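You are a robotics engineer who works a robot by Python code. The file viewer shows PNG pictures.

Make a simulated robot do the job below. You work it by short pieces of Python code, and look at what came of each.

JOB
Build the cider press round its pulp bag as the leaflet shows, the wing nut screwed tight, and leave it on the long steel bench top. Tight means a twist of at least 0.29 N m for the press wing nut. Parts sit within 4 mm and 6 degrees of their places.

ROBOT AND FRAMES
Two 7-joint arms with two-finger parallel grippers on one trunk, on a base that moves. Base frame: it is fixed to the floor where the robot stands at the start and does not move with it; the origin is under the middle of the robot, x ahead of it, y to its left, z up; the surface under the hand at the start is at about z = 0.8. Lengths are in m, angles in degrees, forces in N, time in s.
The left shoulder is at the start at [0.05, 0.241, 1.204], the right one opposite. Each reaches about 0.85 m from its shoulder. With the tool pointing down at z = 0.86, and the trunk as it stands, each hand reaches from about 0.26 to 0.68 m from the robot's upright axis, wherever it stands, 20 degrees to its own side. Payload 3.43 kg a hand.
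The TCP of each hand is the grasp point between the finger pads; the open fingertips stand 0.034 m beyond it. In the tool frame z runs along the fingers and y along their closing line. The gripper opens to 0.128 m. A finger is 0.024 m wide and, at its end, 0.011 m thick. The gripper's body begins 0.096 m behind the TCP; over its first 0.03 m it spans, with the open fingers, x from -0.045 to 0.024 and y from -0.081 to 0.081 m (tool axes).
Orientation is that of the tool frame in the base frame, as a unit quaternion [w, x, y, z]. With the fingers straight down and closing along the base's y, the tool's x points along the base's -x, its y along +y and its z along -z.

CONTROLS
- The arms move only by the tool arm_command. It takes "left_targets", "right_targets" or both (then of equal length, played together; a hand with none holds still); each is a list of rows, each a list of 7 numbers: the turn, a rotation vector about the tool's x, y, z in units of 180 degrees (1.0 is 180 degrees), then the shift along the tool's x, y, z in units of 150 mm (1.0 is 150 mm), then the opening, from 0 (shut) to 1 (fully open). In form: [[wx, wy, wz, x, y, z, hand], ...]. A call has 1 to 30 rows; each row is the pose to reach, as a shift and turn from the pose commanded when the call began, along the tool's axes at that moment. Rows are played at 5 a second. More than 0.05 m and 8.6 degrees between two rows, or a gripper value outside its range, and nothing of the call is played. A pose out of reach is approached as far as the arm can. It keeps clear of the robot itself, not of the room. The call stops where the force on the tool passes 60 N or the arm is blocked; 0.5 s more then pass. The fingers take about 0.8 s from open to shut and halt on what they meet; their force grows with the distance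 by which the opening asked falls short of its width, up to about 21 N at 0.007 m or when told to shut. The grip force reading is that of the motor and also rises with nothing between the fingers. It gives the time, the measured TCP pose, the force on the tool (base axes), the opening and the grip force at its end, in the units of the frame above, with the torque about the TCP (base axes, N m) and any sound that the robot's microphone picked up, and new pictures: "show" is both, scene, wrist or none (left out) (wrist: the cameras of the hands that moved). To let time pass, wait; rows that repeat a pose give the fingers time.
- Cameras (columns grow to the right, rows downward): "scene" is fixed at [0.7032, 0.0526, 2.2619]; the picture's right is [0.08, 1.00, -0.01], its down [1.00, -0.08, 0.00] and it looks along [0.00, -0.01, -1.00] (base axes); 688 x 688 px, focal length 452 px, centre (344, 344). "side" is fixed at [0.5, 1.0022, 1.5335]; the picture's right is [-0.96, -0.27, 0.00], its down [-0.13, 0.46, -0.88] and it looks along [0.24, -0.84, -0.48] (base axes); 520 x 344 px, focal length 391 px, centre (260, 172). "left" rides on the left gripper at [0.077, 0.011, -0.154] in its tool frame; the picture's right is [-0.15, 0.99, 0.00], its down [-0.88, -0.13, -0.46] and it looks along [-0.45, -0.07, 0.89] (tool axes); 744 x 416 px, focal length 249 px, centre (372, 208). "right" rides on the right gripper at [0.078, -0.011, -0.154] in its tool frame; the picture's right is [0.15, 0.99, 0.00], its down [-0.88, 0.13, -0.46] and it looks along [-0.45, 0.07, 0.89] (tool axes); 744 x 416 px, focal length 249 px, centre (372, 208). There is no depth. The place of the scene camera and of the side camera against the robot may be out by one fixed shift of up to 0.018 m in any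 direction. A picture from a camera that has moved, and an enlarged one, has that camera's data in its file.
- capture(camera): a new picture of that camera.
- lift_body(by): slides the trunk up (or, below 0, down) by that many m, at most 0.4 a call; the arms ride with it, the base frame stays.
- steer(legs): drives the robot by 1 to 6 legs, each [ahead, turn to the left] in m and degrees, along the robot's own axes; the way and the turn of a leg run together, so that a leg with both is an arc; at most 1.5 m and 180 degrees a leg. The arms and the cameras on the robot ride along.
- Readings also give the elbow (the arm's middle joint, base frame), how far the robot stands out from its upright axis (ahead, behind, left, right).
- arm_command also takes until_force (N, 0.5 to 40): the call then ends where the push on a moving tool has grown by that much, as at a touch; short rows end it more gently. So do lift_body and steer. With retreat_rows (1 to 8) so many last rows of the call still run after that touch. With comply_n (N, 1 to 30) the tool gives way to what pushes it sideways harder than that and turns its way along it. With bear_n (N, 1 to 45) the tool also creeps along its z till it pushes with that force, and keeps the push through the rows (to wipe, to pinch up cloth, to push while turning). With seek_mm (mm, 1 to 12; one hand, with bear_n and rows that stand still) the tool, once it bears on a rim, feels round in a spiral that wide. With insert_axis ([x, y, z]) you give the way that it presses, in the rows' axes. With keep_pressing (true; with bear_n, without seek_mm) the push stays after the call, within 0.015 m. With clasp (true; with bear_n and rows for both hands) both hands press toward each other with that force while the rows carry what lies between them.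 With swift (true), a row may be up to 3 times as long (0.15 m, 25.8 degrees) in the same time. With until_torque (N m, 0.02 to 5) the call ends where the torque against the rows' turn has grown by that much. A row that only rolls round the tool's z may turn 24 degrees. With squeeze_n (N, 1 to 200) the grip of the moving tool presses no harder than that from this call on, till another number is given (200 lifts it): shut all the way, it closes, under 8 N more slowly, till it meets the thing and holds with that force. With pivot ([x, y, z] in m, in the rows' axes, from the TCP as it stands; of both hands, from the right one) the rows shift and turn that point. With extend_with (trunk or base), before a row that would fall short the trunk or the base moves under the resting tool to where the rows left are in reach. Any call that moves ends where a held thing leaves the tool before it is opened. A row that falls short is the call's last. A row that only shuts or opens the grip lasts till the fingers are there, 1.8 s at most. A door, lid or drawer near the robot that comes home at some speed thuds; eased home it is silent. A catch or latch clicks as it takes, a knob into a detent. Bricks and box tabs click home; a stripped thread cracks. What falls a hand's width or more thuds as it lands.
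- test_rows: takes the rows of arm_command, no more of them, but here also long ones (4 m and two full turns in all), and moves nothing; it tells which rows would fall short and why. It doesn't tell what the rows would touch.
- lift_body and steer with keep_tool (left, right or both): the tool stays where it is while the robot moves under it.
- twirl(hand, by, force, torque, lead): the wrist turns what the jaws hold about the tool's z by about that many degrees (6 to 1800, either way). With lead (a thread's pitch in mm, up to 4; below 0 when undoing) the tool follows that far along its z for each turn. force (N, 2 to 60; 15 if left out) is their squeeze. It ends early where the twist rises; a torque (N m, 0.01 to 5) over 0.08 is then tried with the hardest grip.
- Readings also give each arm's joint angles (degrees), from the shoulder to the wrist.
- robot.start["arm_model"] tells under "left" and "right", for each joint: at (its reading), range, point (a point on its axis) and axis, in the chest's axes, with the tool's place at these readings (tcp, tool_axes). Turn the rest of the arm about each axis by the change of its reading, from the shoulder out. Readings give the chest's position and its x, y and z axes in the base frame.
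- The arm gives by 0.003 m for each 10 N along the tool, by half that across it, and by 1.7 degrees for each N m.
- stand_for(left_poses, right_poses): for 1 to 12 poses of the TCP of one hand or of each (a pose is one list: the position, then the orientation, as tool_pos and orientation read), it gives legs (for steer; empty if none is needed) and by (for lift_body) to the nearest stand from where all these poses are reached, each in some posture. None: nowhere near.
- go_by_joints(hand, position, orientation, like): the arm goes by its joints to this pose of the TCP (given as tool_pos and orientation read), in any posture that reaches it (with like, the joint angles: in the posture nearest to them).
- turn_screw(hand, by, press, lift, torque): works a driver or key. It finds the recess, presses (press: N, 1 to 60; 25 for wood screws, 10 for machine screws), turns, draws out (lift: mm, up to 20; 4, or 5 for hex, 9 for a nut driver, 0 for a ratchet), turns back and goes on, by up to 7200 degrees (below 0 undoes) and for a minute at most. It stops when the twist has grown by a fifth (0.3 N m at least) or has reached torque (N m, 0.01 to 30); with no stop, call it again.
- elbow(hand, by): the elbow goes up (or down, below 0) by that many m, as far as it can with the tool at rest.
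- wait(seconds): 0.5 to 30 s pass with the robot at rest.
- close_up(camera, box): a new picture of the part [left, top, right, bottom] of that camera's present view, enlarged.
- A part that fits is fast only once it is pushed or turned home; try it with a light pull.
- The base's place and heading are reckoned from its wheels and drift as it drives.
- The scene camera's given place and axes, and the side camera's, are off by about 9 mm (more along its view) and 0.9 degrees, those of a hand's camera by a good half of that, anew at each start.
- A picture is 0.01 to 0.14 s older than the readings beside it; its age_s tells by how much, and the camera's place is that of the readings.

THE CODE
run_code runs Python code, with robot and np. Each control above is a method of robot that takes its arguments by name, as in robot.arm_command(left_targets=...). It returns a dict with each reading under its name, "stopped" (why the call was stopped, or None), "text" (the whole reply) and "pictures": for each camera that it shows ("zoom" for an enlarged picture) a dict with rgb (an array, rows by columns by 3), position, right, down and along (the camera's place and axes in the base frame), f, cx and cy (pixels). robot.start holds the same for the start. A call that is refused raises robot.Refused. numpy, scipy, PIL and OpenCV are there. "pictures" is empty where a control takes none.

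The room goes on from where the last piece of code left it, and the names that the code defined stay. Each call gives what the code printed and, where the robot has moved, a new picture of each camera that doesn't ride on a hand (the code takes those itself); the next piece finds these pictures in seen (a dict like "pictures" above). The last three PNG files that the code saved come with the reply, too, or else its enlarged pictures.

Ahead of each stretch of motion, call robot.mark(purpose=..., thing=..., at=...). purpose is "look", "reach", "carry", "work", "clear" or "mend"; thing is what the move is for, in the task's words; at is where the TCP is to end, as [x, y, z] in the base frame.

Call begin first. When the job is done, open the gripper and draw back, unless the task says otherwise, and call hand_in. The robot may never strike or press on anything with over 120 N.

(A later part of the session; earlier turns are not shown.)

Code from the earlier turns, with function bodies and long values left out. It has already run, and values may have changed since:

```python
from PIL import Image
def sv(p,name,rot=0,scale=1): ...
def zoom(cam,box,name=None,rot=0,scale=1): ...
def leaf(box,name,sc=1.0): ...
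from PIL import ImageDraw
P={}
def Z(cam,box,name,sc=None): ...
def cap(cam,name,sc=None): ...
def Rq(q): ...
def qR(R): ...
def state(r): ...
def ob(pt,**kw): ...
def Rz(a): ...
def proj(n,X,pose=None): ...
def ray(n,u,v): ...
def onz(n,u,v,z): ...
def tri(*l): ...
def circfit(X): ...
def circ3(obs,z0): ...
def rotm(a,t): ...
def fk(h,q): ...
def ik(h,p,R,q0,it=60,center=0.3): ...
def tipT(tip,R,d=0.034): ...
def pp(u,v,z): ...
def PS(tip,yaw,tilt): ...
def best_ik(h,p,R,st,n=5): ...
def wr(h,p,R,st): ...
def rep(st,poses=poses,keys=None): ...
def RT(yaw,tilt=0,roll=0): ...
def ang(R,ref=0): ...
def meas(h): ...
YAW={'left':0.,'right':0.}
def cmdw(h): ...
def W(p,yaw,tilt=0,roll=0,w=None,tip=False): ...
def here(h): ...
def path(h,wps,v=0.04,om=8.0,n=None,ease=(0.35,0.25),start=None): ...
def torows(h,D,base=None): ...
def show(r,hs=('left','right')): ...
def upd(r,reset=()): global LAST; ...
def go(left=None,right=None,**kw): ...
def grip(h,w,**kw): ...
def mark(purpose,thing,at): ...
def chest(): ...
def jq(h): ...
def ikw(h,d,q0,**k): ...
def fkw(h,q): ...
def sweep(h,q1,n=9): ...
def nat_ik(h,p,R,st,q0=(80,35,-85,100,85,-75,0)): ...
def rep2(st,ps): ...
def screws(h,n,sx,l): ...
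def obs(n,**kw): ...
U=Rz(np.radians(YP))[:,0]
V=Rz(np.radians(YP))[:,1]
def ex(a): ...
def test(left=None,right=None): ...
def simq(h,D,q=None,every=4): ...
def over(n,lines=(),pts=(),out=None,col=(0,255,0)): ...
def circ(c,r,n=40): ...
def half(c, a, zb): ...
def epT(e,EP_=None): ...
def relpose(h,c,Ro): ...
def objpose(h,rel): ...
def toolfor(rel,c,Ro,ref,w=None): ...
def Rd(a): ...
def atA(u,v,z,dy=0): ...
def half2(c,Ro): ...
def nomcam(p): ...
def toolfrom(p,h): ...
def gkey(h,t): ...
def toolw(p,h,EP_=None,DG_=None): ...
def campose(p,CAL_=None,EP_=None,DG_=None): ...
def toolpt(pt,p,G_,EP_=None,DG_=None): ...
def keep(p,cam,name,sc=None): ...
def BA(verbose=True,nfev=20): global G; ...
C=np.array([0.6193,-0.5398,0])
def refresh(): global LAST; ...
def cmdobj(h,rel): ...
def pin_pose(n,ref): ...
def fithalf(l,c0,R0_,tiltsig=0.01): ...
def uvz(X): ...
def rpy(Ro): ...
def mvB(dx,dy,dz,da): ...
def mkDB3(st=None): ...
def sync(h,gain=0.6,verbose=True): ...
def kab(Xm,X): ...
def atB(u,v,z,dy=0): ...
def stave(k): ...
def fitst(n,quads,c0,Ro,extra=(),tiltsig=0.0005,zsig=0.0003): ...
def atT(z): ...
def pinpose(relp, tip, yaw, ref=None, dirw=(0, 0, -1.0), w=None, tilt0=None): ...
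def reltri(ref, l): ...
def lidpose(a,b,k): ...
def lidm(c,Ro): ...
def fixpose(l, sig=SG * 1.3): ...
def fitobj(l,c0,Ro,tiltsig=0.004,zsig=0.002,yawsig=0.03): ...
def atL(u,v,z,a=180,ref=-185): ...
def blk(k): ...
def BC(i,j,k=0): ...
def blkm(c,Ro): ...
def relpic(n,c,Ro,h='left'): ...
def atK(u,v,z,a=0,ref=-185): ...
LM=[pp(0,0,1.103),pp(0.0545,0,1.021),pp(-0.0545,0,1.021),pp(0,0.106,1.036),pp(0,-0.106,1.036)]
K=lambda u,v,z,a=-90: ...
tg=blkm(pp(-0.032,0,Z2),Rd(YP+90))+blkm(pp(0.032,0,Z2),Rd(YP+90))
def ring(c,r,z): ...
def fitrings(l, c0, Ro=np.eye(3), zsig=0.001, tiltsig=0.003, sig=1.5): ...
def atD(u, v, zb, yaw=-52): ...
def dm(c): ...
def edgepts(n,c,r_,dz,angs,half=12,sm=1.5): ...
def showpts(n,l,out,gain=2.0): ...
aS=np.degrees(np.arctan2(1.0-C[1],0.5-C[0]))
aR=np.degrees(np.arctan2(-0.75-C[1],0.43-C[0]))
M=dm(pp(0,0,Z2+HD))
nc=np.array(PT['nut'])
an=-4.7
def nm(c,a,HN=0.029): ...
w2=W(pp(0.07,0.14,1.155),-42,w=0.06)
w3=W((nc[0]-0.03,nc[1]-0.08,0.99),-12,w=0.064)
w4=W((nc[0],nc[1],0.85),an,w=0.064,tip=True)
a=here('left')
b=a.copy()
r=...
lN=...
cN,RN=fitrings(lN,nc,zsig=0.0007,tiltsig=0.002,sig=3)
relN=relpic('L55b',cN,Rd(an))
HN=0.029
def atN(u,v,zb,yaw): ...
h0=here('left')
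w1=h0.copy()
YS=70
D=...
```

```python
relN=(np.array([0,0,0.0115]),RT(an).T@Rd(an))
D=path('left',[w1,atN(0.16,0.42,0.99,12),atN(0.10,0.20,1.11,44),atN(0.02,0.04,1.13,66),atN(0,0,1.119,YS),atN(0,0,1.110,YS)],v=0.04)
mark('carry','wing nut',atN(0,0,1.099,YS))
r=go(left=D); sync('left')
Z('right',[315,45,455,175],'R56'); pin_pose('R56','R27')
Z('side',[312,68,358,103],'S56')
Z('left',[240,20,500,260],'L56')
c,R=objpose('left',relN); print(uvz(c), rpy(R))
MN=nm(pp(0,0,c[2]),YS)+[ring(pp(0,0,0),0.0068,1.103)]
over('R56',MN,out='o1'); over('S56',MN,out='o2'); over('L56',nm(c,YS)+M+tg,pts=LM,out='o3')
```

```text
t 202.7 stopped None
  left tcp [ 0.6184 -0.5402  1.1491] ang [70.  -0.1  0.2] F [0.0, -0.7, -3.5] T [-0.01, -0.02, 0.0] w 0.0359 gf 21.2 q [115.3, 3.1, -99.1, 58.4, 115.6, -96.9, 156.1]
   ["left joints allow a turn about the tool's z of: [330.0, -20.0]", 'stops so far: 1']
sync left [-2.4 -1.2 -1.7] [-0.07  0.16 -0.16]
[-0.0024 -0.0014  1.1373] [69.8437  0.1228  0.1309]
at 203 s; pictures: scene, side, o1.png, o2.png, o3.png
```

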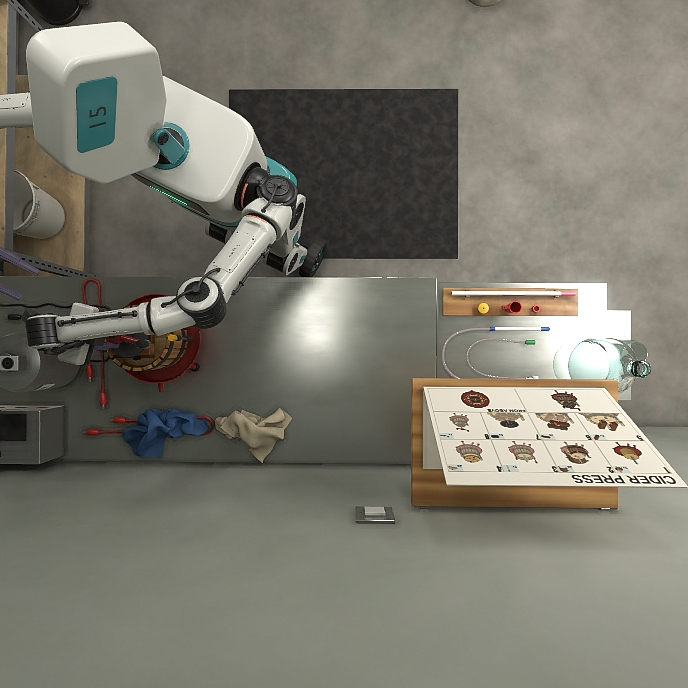

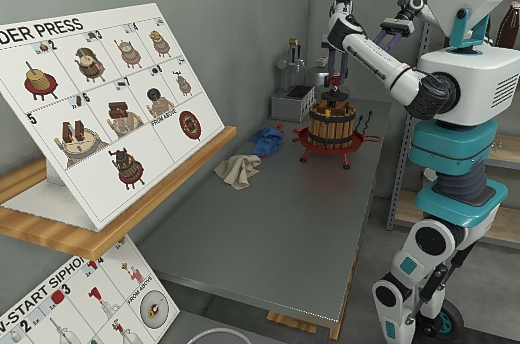

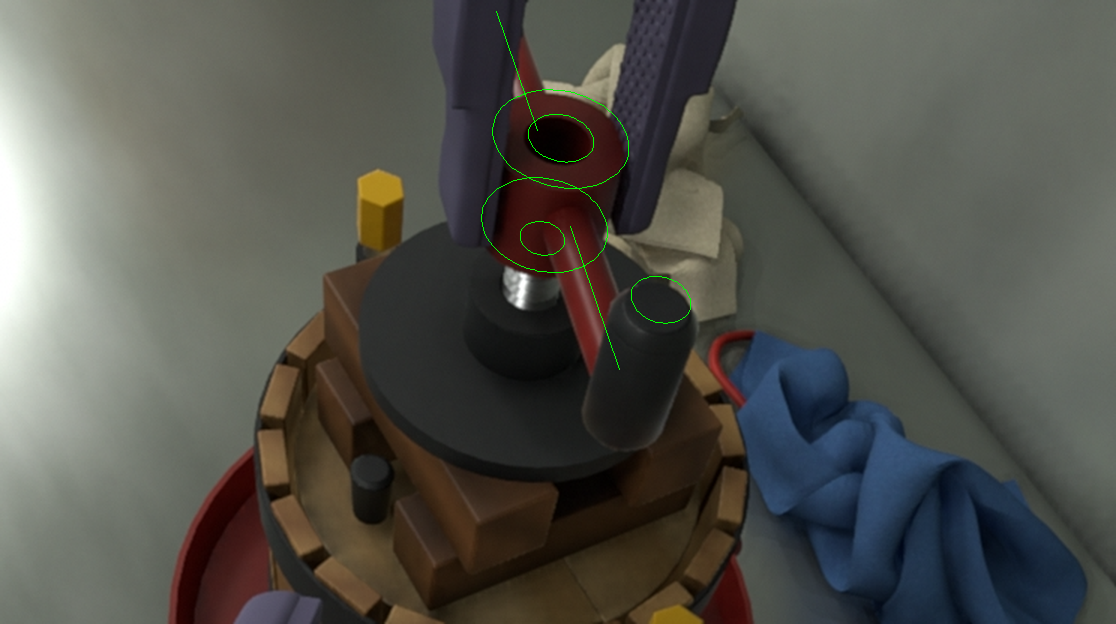

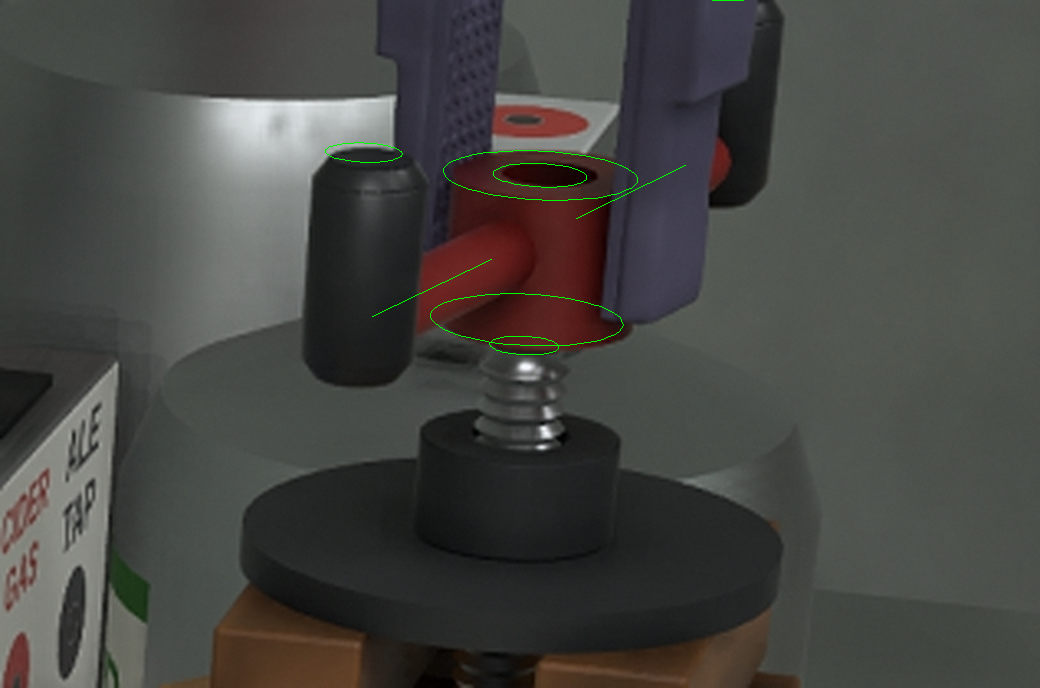

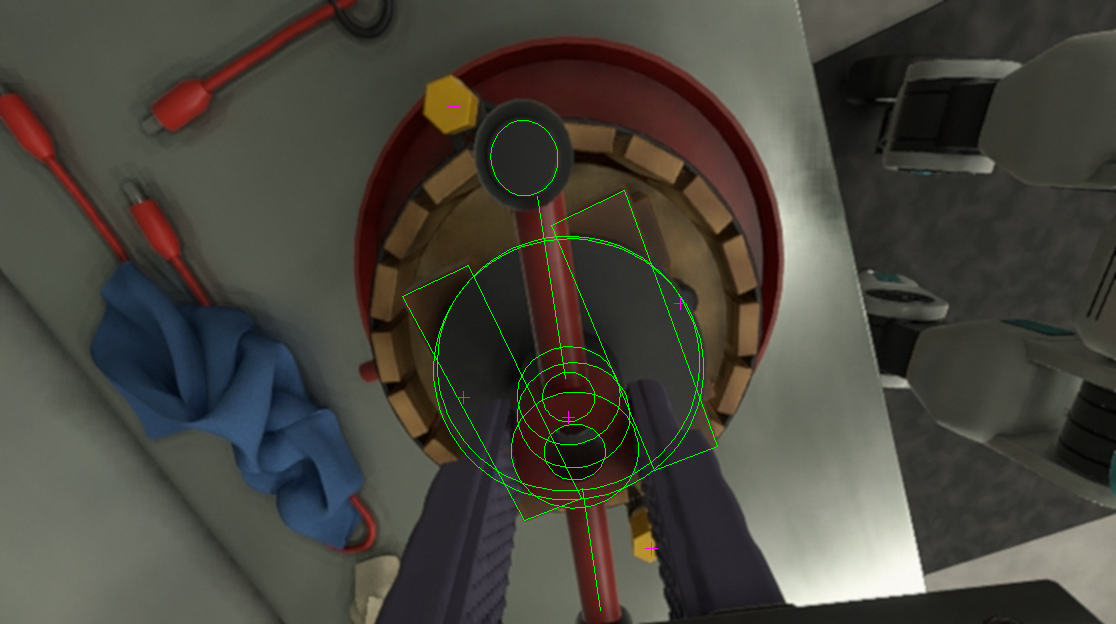

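```python
Z('right',[365,52,410,108],'R56b'); pin_pose('R56b','R27')
c0=pp(-0.002,-0.001,1.137)
l=edgepts('R56b',c0,0.00915,0,np.arange(0,360,30),half=16,sm=2)+edgepts('R56b',c0,0.019,-HN,aR+np.array([-35,-20,-5,10]),half=16,sm=2)
l+=edgepts('S56',c0,0.00915,0,np.arange(0,360,30),half=7)+edgepts('S56',c0,0.019,-HN,aS+np.array([-5,10,25,40,55,70]),half=10)
showpts('R56b',l,'o1'); showpts('S56',l,'o2')
def fitr(l,c0,**k):
    return fitrings(l,c0,zsig=0.003,tiltsig=0.002,**k)
l=[(n,0.0094 if r_==0.00915 else r_,*x) for n,r_,*x in l]
cc,RR=fitr(l,c0); print(uvz(cc))
```

```text
res [ 2.2  2.3  2.2  1.7  0.3 -1.5 -2.9 -2.7 -2.3 -1.3 -0.2  1.1  4.6  4.2  4.   4.8  0.4 -1.2 -1.6 -0.9 -1.8 -2.2 -2.4  0.7  0.9  1.1  1.   1.2  7.5  3.8  3.2
  2.5  1.9] shift [0.2 0.3 0.2] [-0.12  0.07]
[-0.0019 -0.0007  1.1372]
at 203 s; pictures: R56b.png, o1.png, o2.png
```

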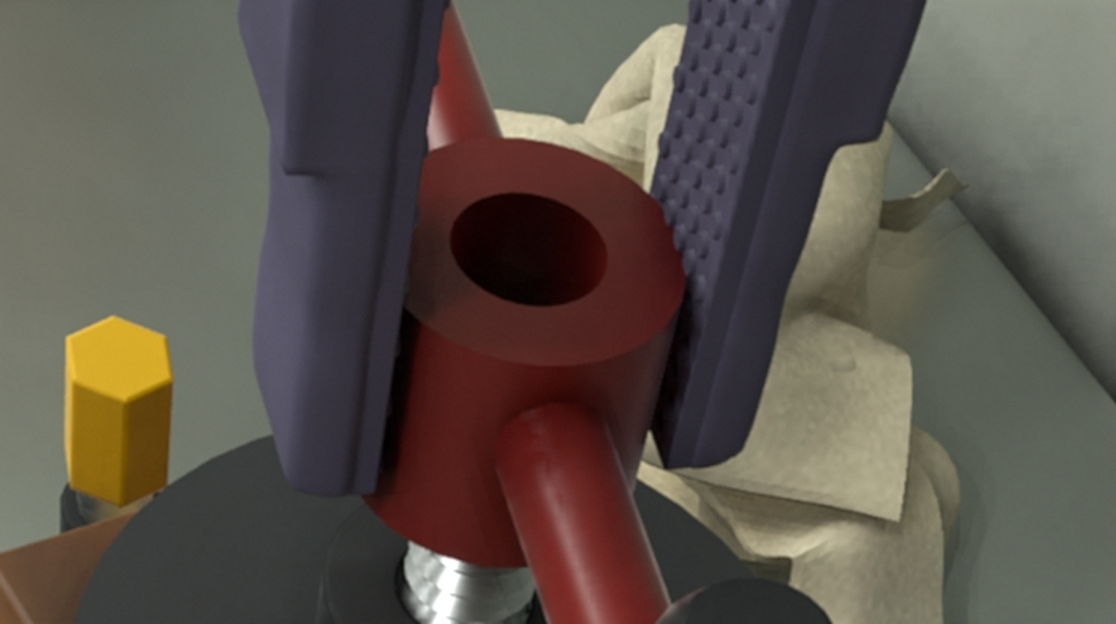

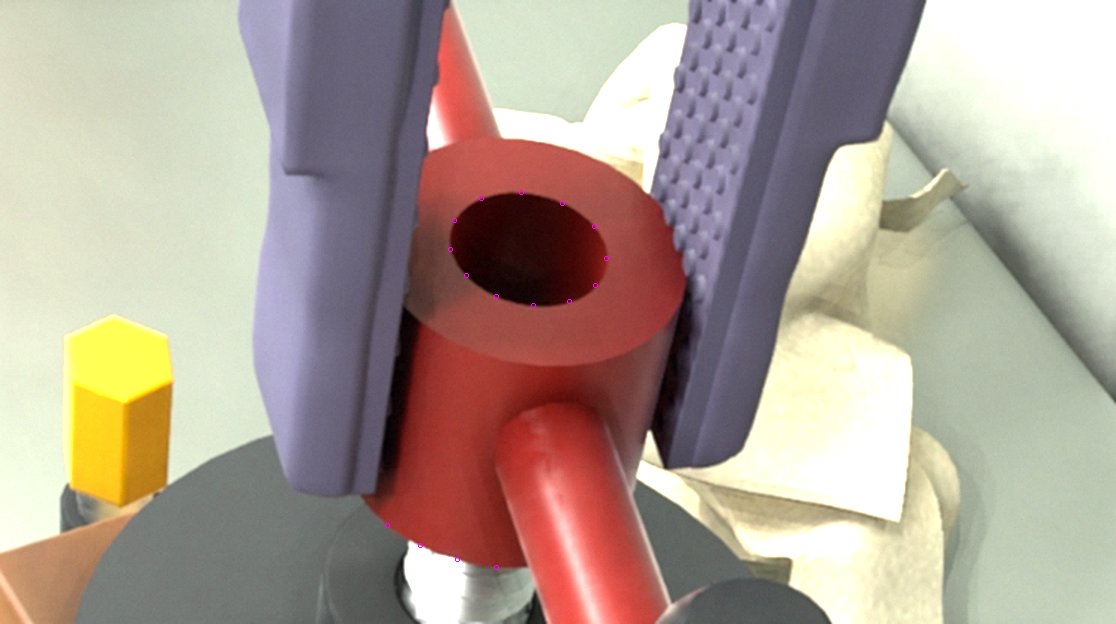

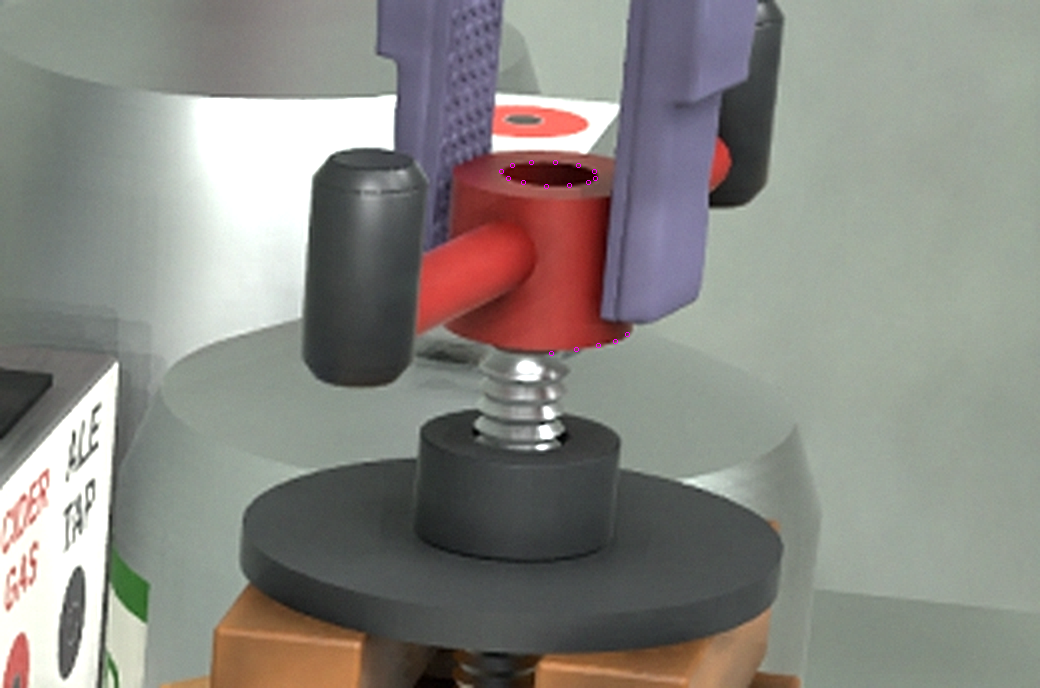

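```python
a=here('left'); a[:3]+=0.0017*U+0.0006*V; a[2]-=0.001
b=a.copy(); b[2]-=0.018
D=np.r_[[a],path('left',[b],start=a,v=0.002,ease=(0.8,1))]
print(len(D))
r=go(left=D,until_force=3)
def nutfit(tag,zg,angsS=(-5,10,25,40,55,70),show=True):
    Z('right',[365,55,410,111],'R'+tag); pin_pose('R'+tag,'R27')
    Z('side',[312,68,358,103],'S'+tag)
refresh(); c,R=objpose('left',relN); print(uvz(c), rpy(R))
nutfit('57',0)
c0=pp(0,0,c[2])
l=edgepts('R57',c0,0.0094,0,np.arange(0,360,30),half=20,sm=2)+edgepts('S57',c0,0.0094,0,np.arange(0,360,30),half=9)
cc,RR=fitr(l,c0); print(uvz(cc))
showpts('R57',l,'o1',1.3); showpts('S57',l,'o2',1.3)
```

```text
11
  off by 0.0121
t 204.5 stopped stopped in row 6 (left hand): the force on the tool changed by as much as was asked; the commanded pose now lies on the row's line, as far along as the tool got
  left tcp [ 0.6198 -0.5399  1.1425] ang [69.8  0.1  0.1] F [-0.4, 2.0, -3.4] T [-0.03, 0.07, 0.0] w 0.0359 gf 20.9 q [114.7, 3.4, -99.2, 59.0, 115.1, -96.5, 156.2]
   ["left joints allow a turn about the tool's z of: [330.0, -20.0]", 'stops so far: 1', "stopped in row 6 (left hand): the force on the tool changed by as much as was asked; the commanded pose now lies on the row's line, as far along as the tool got"]
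[-0.0024  0.0016  1.1314] [69.8519 -0.1717  0.1296]
res [ 0.1  0.2  0.3 -0.1  0.2  0.  -0.1 -0.   0.3  0.2  0.1 -0.1 -1.4  1.   1.1  0.7  1.4  0.8 -0.2 -1.6 -1.3 10.5 -0.9 -1.4] shift [-0.5  0.2 -0.5] [-0.04 -0.  ]
[-0.0005  0.0002  1.1309]
at 205 s; pictures: scene, side, S57.png, o1.png, o2.png
```

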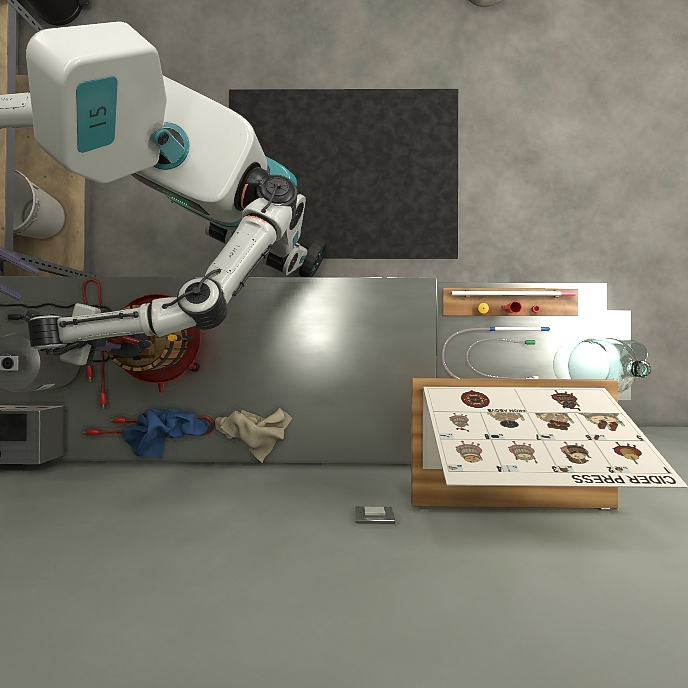

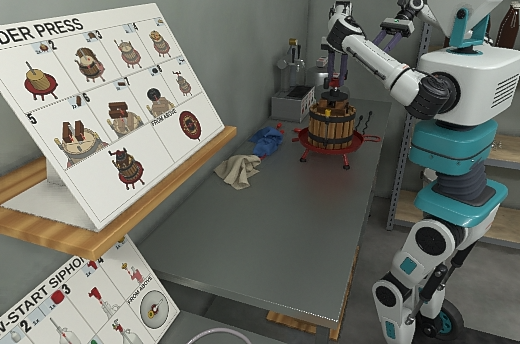

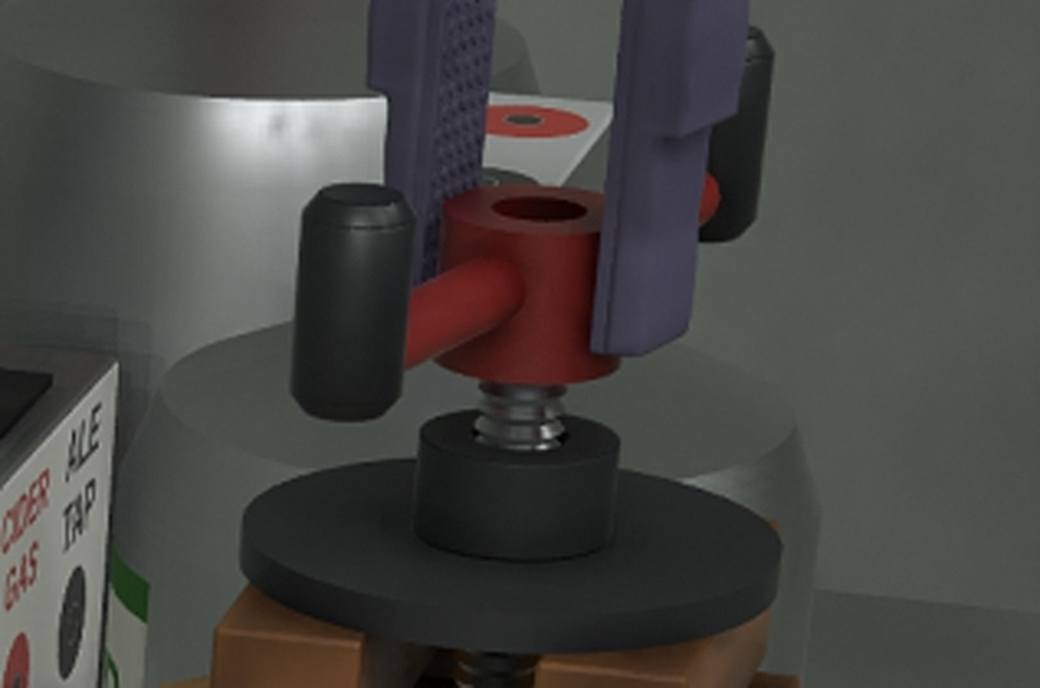

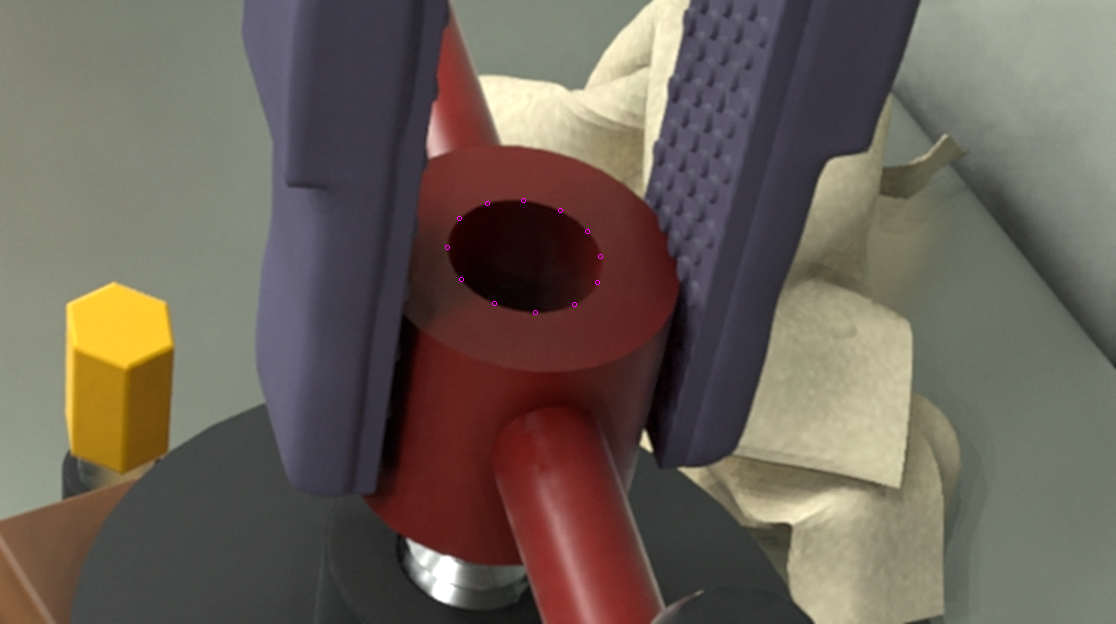

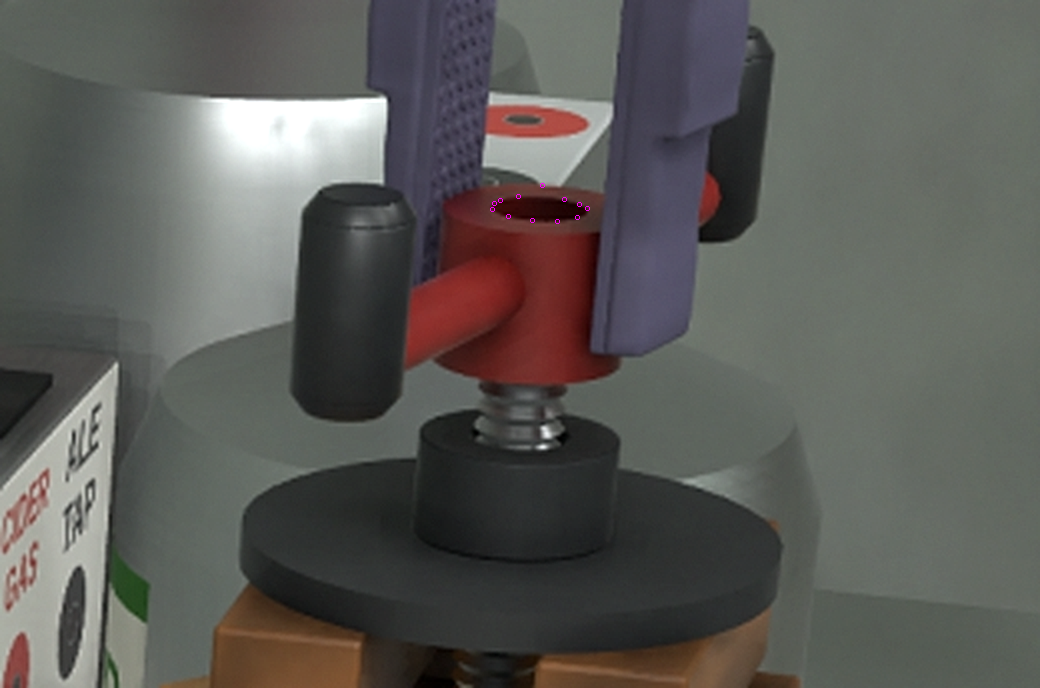

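```python
def rollrows(total,step,w,lead=0.0,ease=(0.4,0.35)):
    N=1
    prof=lambda N: np.minimum(1,np.minimum(ease[0]+0.3*np.arange(N),ease[1]+0.3*(N-1-np.arange(N))))
    while prof(N).sum()*step<abs(total): N+=1
    a=np.cumsum(prof(N))/prof(N).sum()*total
    return [[0.,0.,float(x/180),0.,0.,float(lead*x/360/0.15),float(w)] for x in a]
rows=rollrows(318,15,0); print(len(rows))
t_=robot.test_rows(left_targets=rows)['text']; print(t_)
if 'every row' in t_:
    mark('work','wing nut',meas('left')[0]-[0,0,0.004])
    r=robot.arm_command(left_targets=rows,bear_n=5,until_torque=0.25)
    YAW['left']=70-318; upd(r,['left']); show(r,['left']); print(r['text'])
    nutfit('58',0)
```

```text
24
every row is in reach
t 209.7 stopped None
  left tcp [ 0.6195 -0.5409  1.1387] ang [-248.2   -0.1   -0.1] F [-0.6, 2.6, 1.5] T [-0.01, -0.04, 0.05] w 0.0359 gf 21.1 q [100.3, 2.7, -73.2, 59.7, 90.4, -110.0, -158.4]
   ["left joints allow a turn about the tool's z of: [10.0, -330.0]", 'stops so far: 1']
t: 209.7
left_tool_pos: [0.6258, -0.5395, 1.1387]
left_orientation: [0.0, 0.83, -0.558, 0.001]
left_wrist_force: [-0.6, 2.6, 1.5]
left_torque: [-0.01, -0.04, 0.05]
left_gripper_width: 0.0359
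left_finger_force: 21.1
left_joint angles: [100.3, 2.7, -73.2, 59.7, 90.4, -110.0, -158.4]
left_elbow: [0.6037, -0.2574, 1.271]
right_tool_pos: [0.478, -0.7175, 1.2202]
right_orientation: [-0.183, 0.817, 0.388, 0.385]
right_wrist_force: [0.5, -0.2, 0.2]
right_torque: [0.04, -0.02, 0.01]
right_gripper_width: 0.0597
right_finger_force: 0.0
right_joint angles: [97.1, 62.1, -70.1, 87.9, 132.0, -83.4, 132.5]
right_elbow: [0.0952, -0.8213, 1.2375]
left joints allow a turn about the tool's z of: [10.0, -330.0]
trunk travel left (down, up): [-0.381, 0.02]
robot x, y, heading: [0.1783, -0.2793, -31.1]
stands out: [0.596, 0.28, 0.308, 0.57]
chest position: [0.1785, -0.277, 1.2106]
chest axes: [[0.8574, -0.5146, 0.0004], [0.5146, 0.8574, -0.0003], [-0.0002, 0.0005, 1.0]]
stops so far: 1
at 210 s; pictures: scene, side, R58.png, S58.png
```

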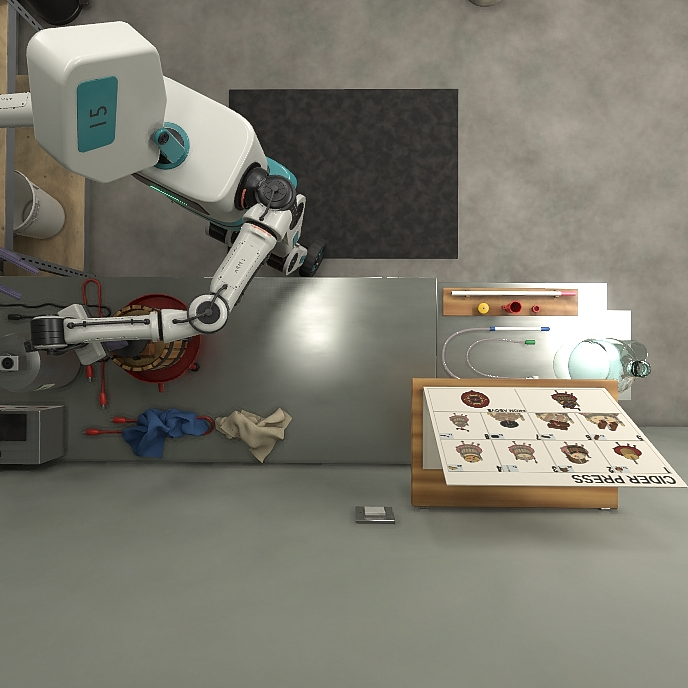

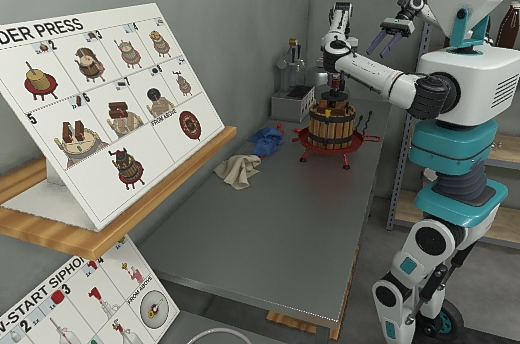

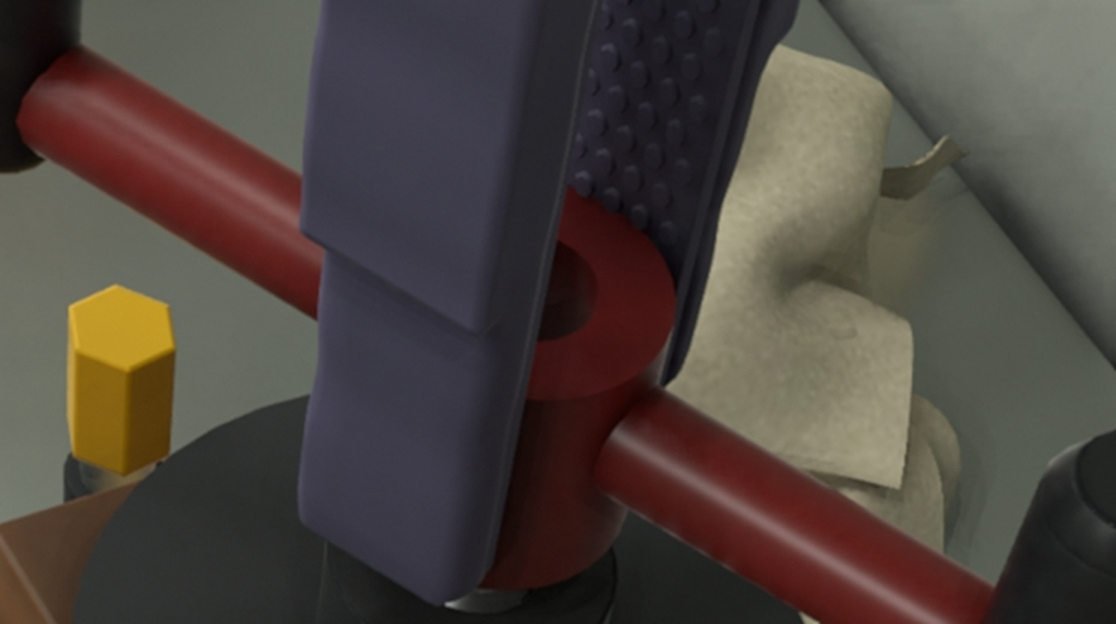

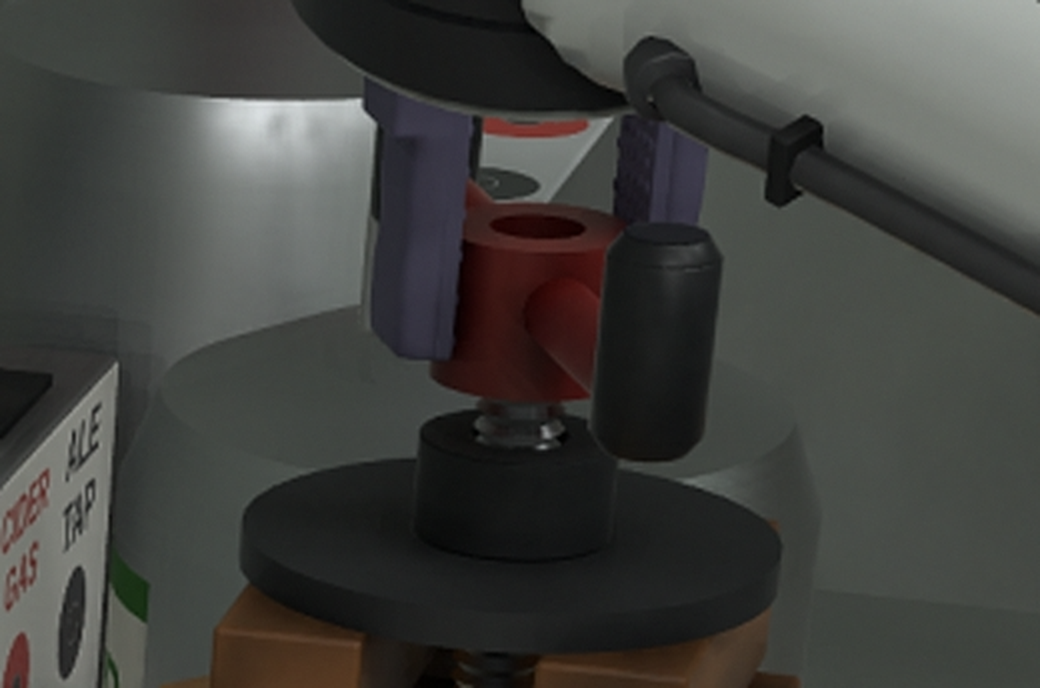

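```python
def zof(n,r_,z0,angs,half=8):
    l=edgepts(n,pp(0,0,z0),r_,0,angs,half=half); out=[]
    for (_,_,_,u,v),a in zip(l,angs):
        X=lambda z: pp(0,0,z)+r_*ex(a)
        p0=proj(n,X(z0)); p1=proj(n,X(z0+0.001)); 
        t=proj(n,pp(0,0,z0)+r_*ex(a+1))-proj(n,pp(0,0,z0)+r_*ex(a-1)); nn=np.array([-t[1],t[0]])
        out.append(z0+0.001*(np.array([u,v])-p0)@nn/((p1-p0)@nn))
    return np.round(out,4)
A=aS+np.array([-30,-15,0,15,30])
print('bottom57',zof('S57',0.019,1.101,A)); print('bottom58',zof('S58',0.019,1.0975,A))
print('hole57',zof('S57',0.0094,1.1309,np.r_[A,A+180],half=5)); print('hole58',zof('S58',0.0094,1.1273,np.r_[A,A+180],half=5))
print('boss',zof('S57',0.01935,1.0845,A,half=8),zof('S58',0.01935,1.0845,A,half=8))
im=Image.fromarray(np.clip(P['S58']['rgb']*2.5,0,255).astype(np.uint8)); dr=ImageDraw.Draw(im)
for r_,z in((0.01935,1.0845),(0.019,1.0975),(0.0094,1.1273)):
    for u,v in proj('S58',ring(pp(0,0,0),r_,z))[::3]: dr.point((u,v),fill=(0,255,0))
im.crop((380,180,680,580)).resize((780,1040),Image.LANCZOS).save('o1.png')
```

```text
bottom57 [1.1007 1.1004 1.1008 1.1003 1.1006]
bottom58 [1.0971 1.0962 1.0972 1.0972]
hole57 [1.1307 1.1307 1.1306 1.1305 1.1305 1.1306 1.1307 1.1306 1.1305 1.1306]
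hole58 [1.1272 1.127  1.1271 1.1271 1.127  1.1271 1.127  1.1271 1.127  1.1269]
boss [1.0843 1.0844 1.0843 1.0846 1.0843] [1.0851 1.085  1.0841 1.086  1.0858]
at 210 s; pictures: o1.png
```

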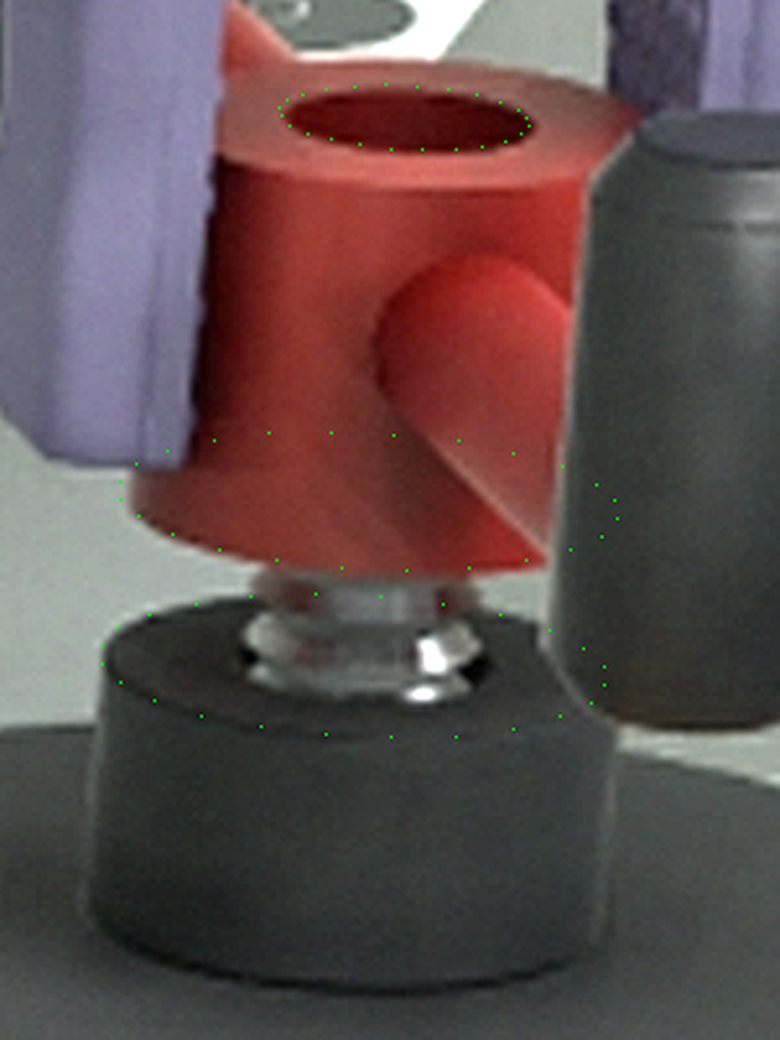

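```python
RC=0.047; ZT=1.092
def cw(r_,th,ztip,yaw,w): return W(C*[1,1,0]+r_*ex(th)+[0,0,ztip],yaw,0,0,w=w,tip=True)
h0=here('left'); print(h0,C)
y0=h0[3]; zt0=h0[2]-0.034
o=h0.copy(); o[6]=0.047/0.128
up=[]
for dz in(0.012,0.026): d=o.copy(); d[2]+=dz; up.append(d)
T=[(0.003,35,1.137,0.0),(0.014,35,1.139,0),(0.030,33,1.139,0),(0.043,28,1.136,0),(RC,20,1.126,0),(RC,10,1.110,0),(RC,-2,1.097,0),(RC,-15,ZT,0),(RC,-29,ZT,0),(RC,-44,ZT,0),(RC,-62,ZT,0),(RC,-85,ZT,0)]
th=-85
while len(T)<25: th-=26; T.append((RC,th,ZT,0))
for s in(18,8): th-=s; T.append((RC,th,ZT,0))
rows_=[]; yw=y0
for i,(r_,t,z,w) in enumerate(T):
    yw+= 3 if i==0 else (7.0 if i<len(T)-1 else 3)
    rows_.append(cw(r_,t,z,yw,w))
D=np.array([o]+up+rows_); print(len(D),th,yw)
simq('left',D,every=3); test(left=D)
# second part, for the record
print('nut turned by about',-41-th)
```

```text
[   0.6195   -0.5409    1.1387 -248.243    -0.0906   -0.0507    0.    ] [ 0.6193 -0.5398  0.    ]
30 -449 -67.24297007007567
0 [ 0.62  -0.541  1.139] [ 106    4  -84   60  101 -104 -159] 0.0 [ 0.6  -0.25  1.3 ]
3 [ 0.622 -0.538  1.171] [ 112    3  -88   55  107 -104 -159] 0.0 [ 0.58 -0.25  1.33]
6 [ 0.657 -0.52   1.17 ] [ 112    6  -91   53  108 -104 -143] 0.0 [ 0.59 -0.24  1.33]
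9 [ 0.666 -0.541  1.131] [ 108    2  -92   48  105 -101 -125] 0.0 [ 0.59 -0.26  1.31]
12 [ 0.653 -0.572  1.126] [ 107   -6  -91   38  103 -101 -106] 0.0 [ 0.57 -0.29  1.3 ]
15 [ 0.602 -0.584  1.126] [ 108   -6  -91   48  105 -100  -75] 0.0 [ 0.56 -0.29  1.31]
18 [ 0.573 -0.532  1.126] [112   6 -93  72 111 -96 -42] 0.0 [ 0.6  -0.24  1.32]
21 [ 0.617 -0.493  1.126] [112  14 -95  76 111 -96 -26] 0.0 [ 0.61 -0.19  1.33]
24 [ 0.665 -0.528  1.126] [109   6 -95  55 108 -99 -17] 0.0 [ 0.6  -0.24  1.31]
27 [ 0.641 -0.582  1.126] [ 107   -8  -91   38  103 -101    1] 0.0 [ 0.56 -0.3   1.3 ]
29 [ 0.62  -0.587  1.126] [ 107   -8  -91   42  104 -101   15] 0.0 [ 0.56 -0.3   1.3 ]
left hand would fall short: row 30 (row 30: joint 7 at its end (1 is at the shoulder); short by 0.003 m and 173.0 degrees; another posture of the arm reaches the last pose; with extend_with the robot looks for a place from which the rows are in reach)
nut turned by about 408
at 210 s; pictures: scene, side
```

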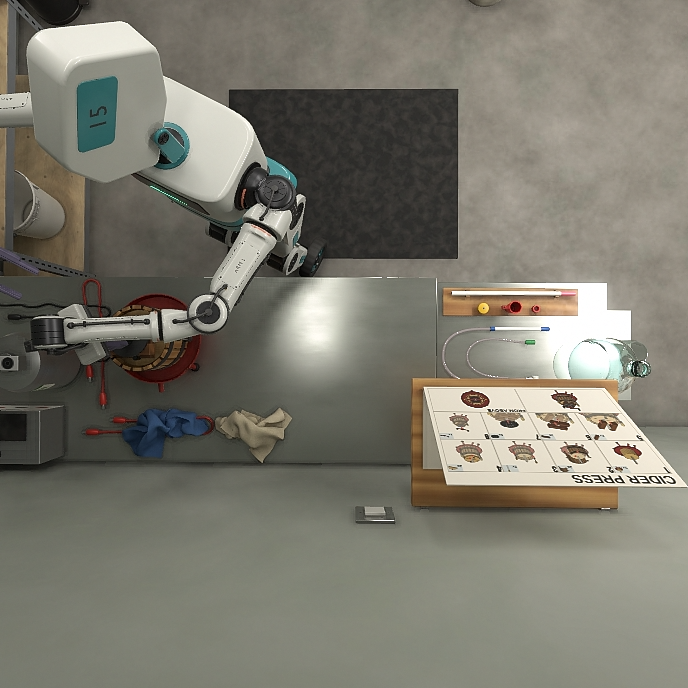

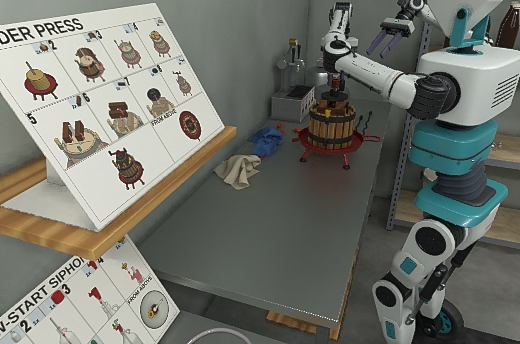

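```python
rows_=[]; yw=y0
for i,(r_,t,z,w) in enumerate(T):
    yw+= 3 if i==0 else (6.55 if i<len(T)-1 else 3)
    rows_.append(cw(r_,t,z,yw,w))
D=np.array([o]+up+rows_)
t_=robot.test_rows(left_targets=torows('left',D))['text']; print(t_,yw)
if 'every row' in t_:
    mark('work','wing nut',D[-1])
    r=go(left=D); print([k for k in r.keys() if 'sound' in k], r.get('sound'))
    nutfit('59',0)
    Z('right',[315,45,455,175],'R59b'); pin_pose('R59b','R27')
    over('R59b',M+tg,out='o1')
    Z('side',[312,68,358,103],'S59'); cap('left','L59')
```

```text
every row is in reach -78.4929700700755
t 216.8 stopped None
  left tcp [ 0.6205 -0.5868  1.1241] ang [-78.4  -0.4  -0.3] F [0.8, -0.1, -0.7] T [0.02, 0.02, 0.02] w 0.0 gf 16.0 q [107.0, -7.9, -90.1, 40.7, 103.3, -101.4, 2.9]
   ["left joints allow a turn about the tool's z of: [170.0, -170.0]", 'stops so far: 1']
[] None
at 217 s; pictures: scene, side, o1.png, S59.png, L59.png
```

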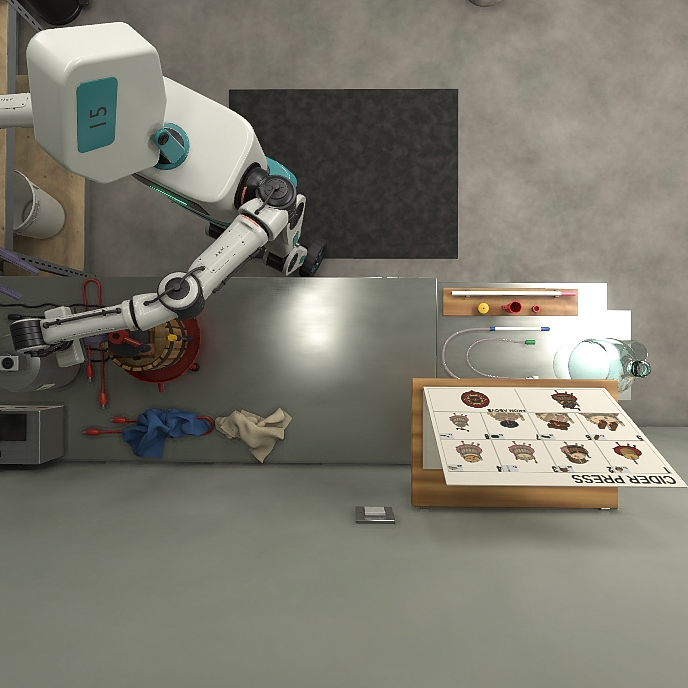

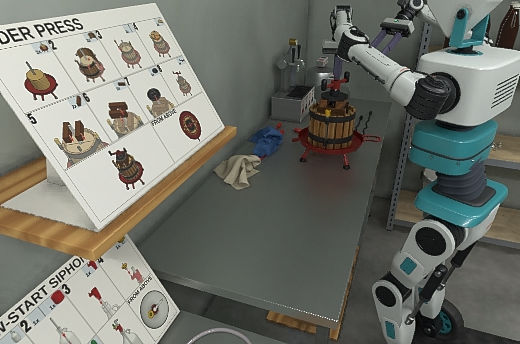

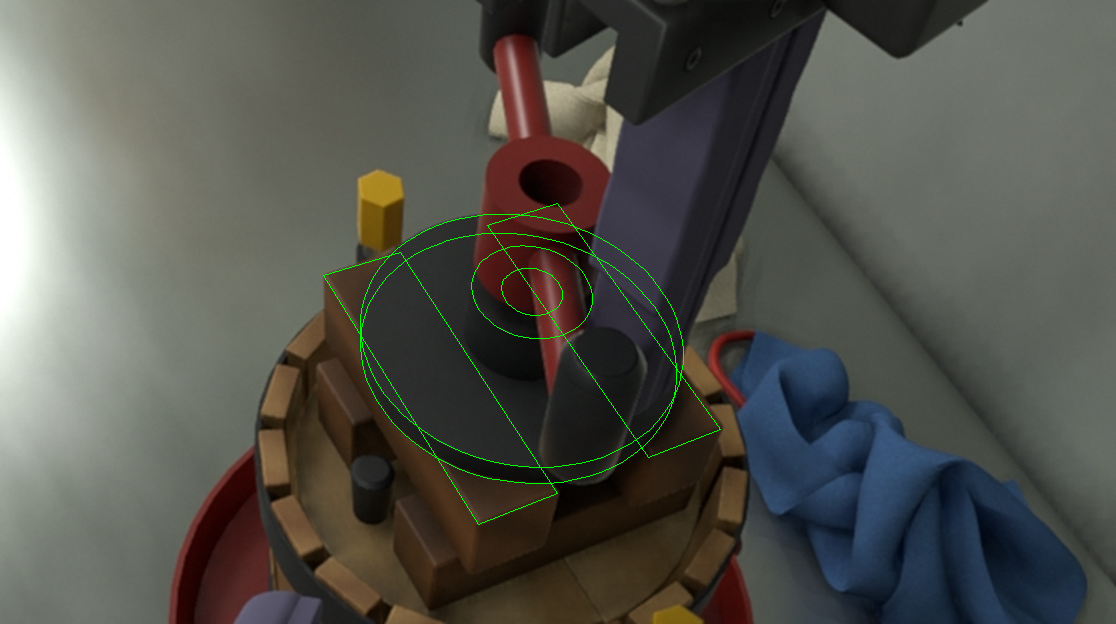

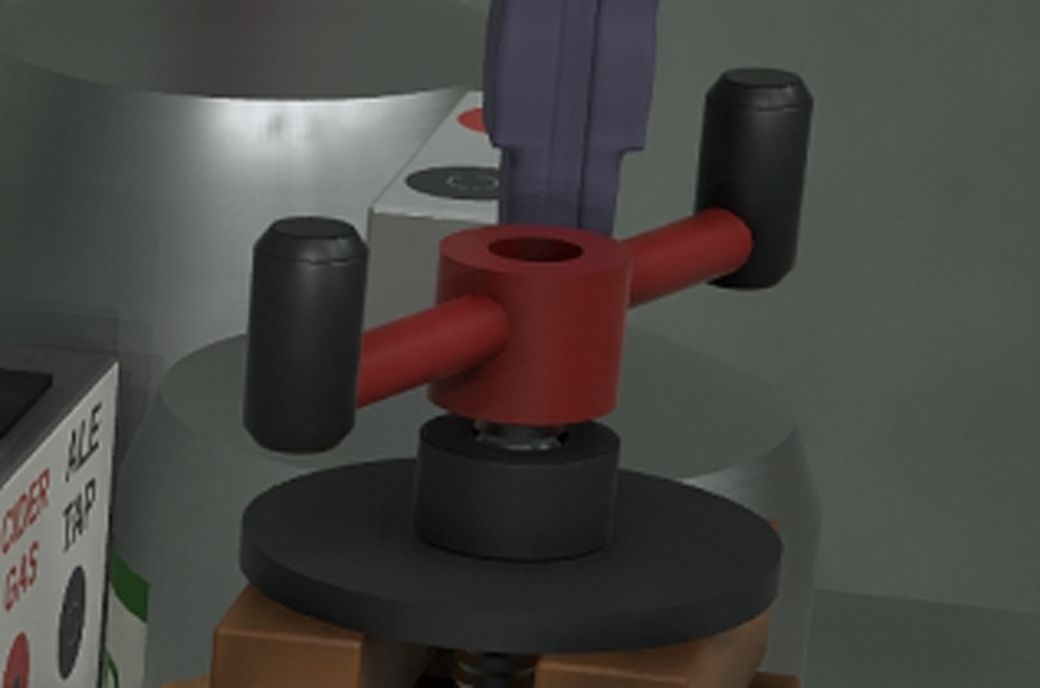

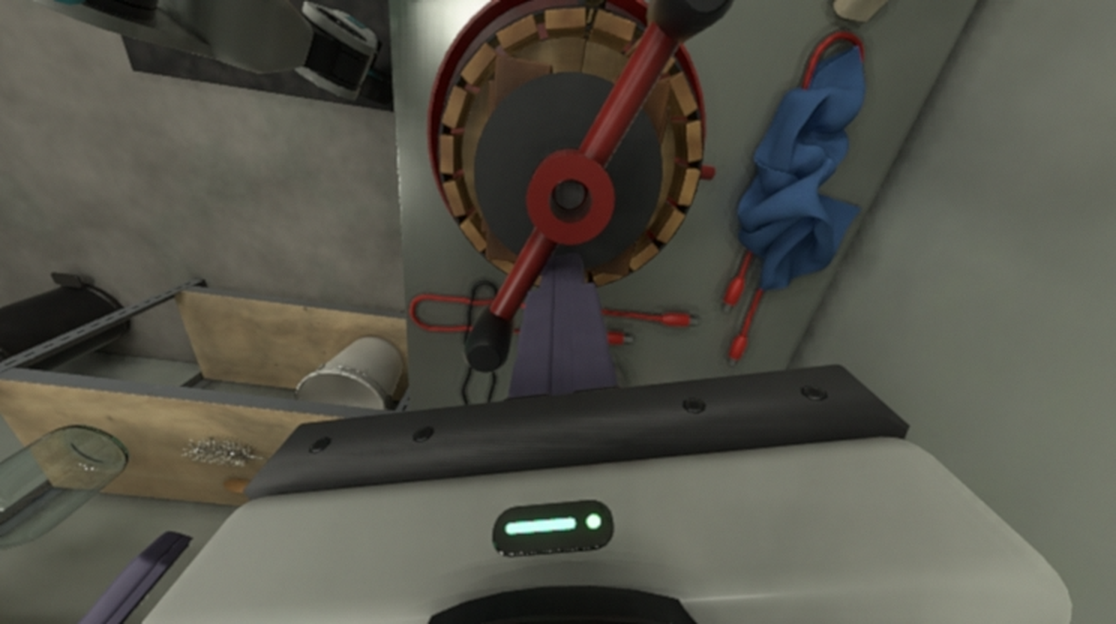

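```python
print('hole',zof('S59',0.0094,1.1225,np.r_[A,A+180],half=5)); print('bottom',zof('S59',0.019,1.0925,A))
for uv in((310,225),(761,77)):
    X=onz('S59',uv[0],uv[1],1.1225+0.0205) if False else None
def wingang(n,uv,ztop):
    a=np.arange(-180,180,0.25); X=np.array([pp(0,0,ztop)+0.08*ex(t) for t in a]); d=np.linalg.norm(proj(n,X)-uv,axis=1); return a[d.argmin()],round(d.min(),1)
print(wingang('S59',(310,225),1.1425),wingang('S59',(761,77),1.1425),wingang('R59b',(607,352),1.1425))
```

```text
hole [1.1226 1.1226 1.1225 1.1225 1.1224 1.1226 1.1224 1.1223 1.1223 1.1223]
bottom [1.0924 1.0923 1.0927 1.0922 1.0925]
(np.float64(62.75), np.float64(1.7)) (np.float64(-117.5), np.float64(0.8)) (np.float64(-117.25), np.float64(0.6))
at 217 s; pictures: none, as the robot has not moved
```

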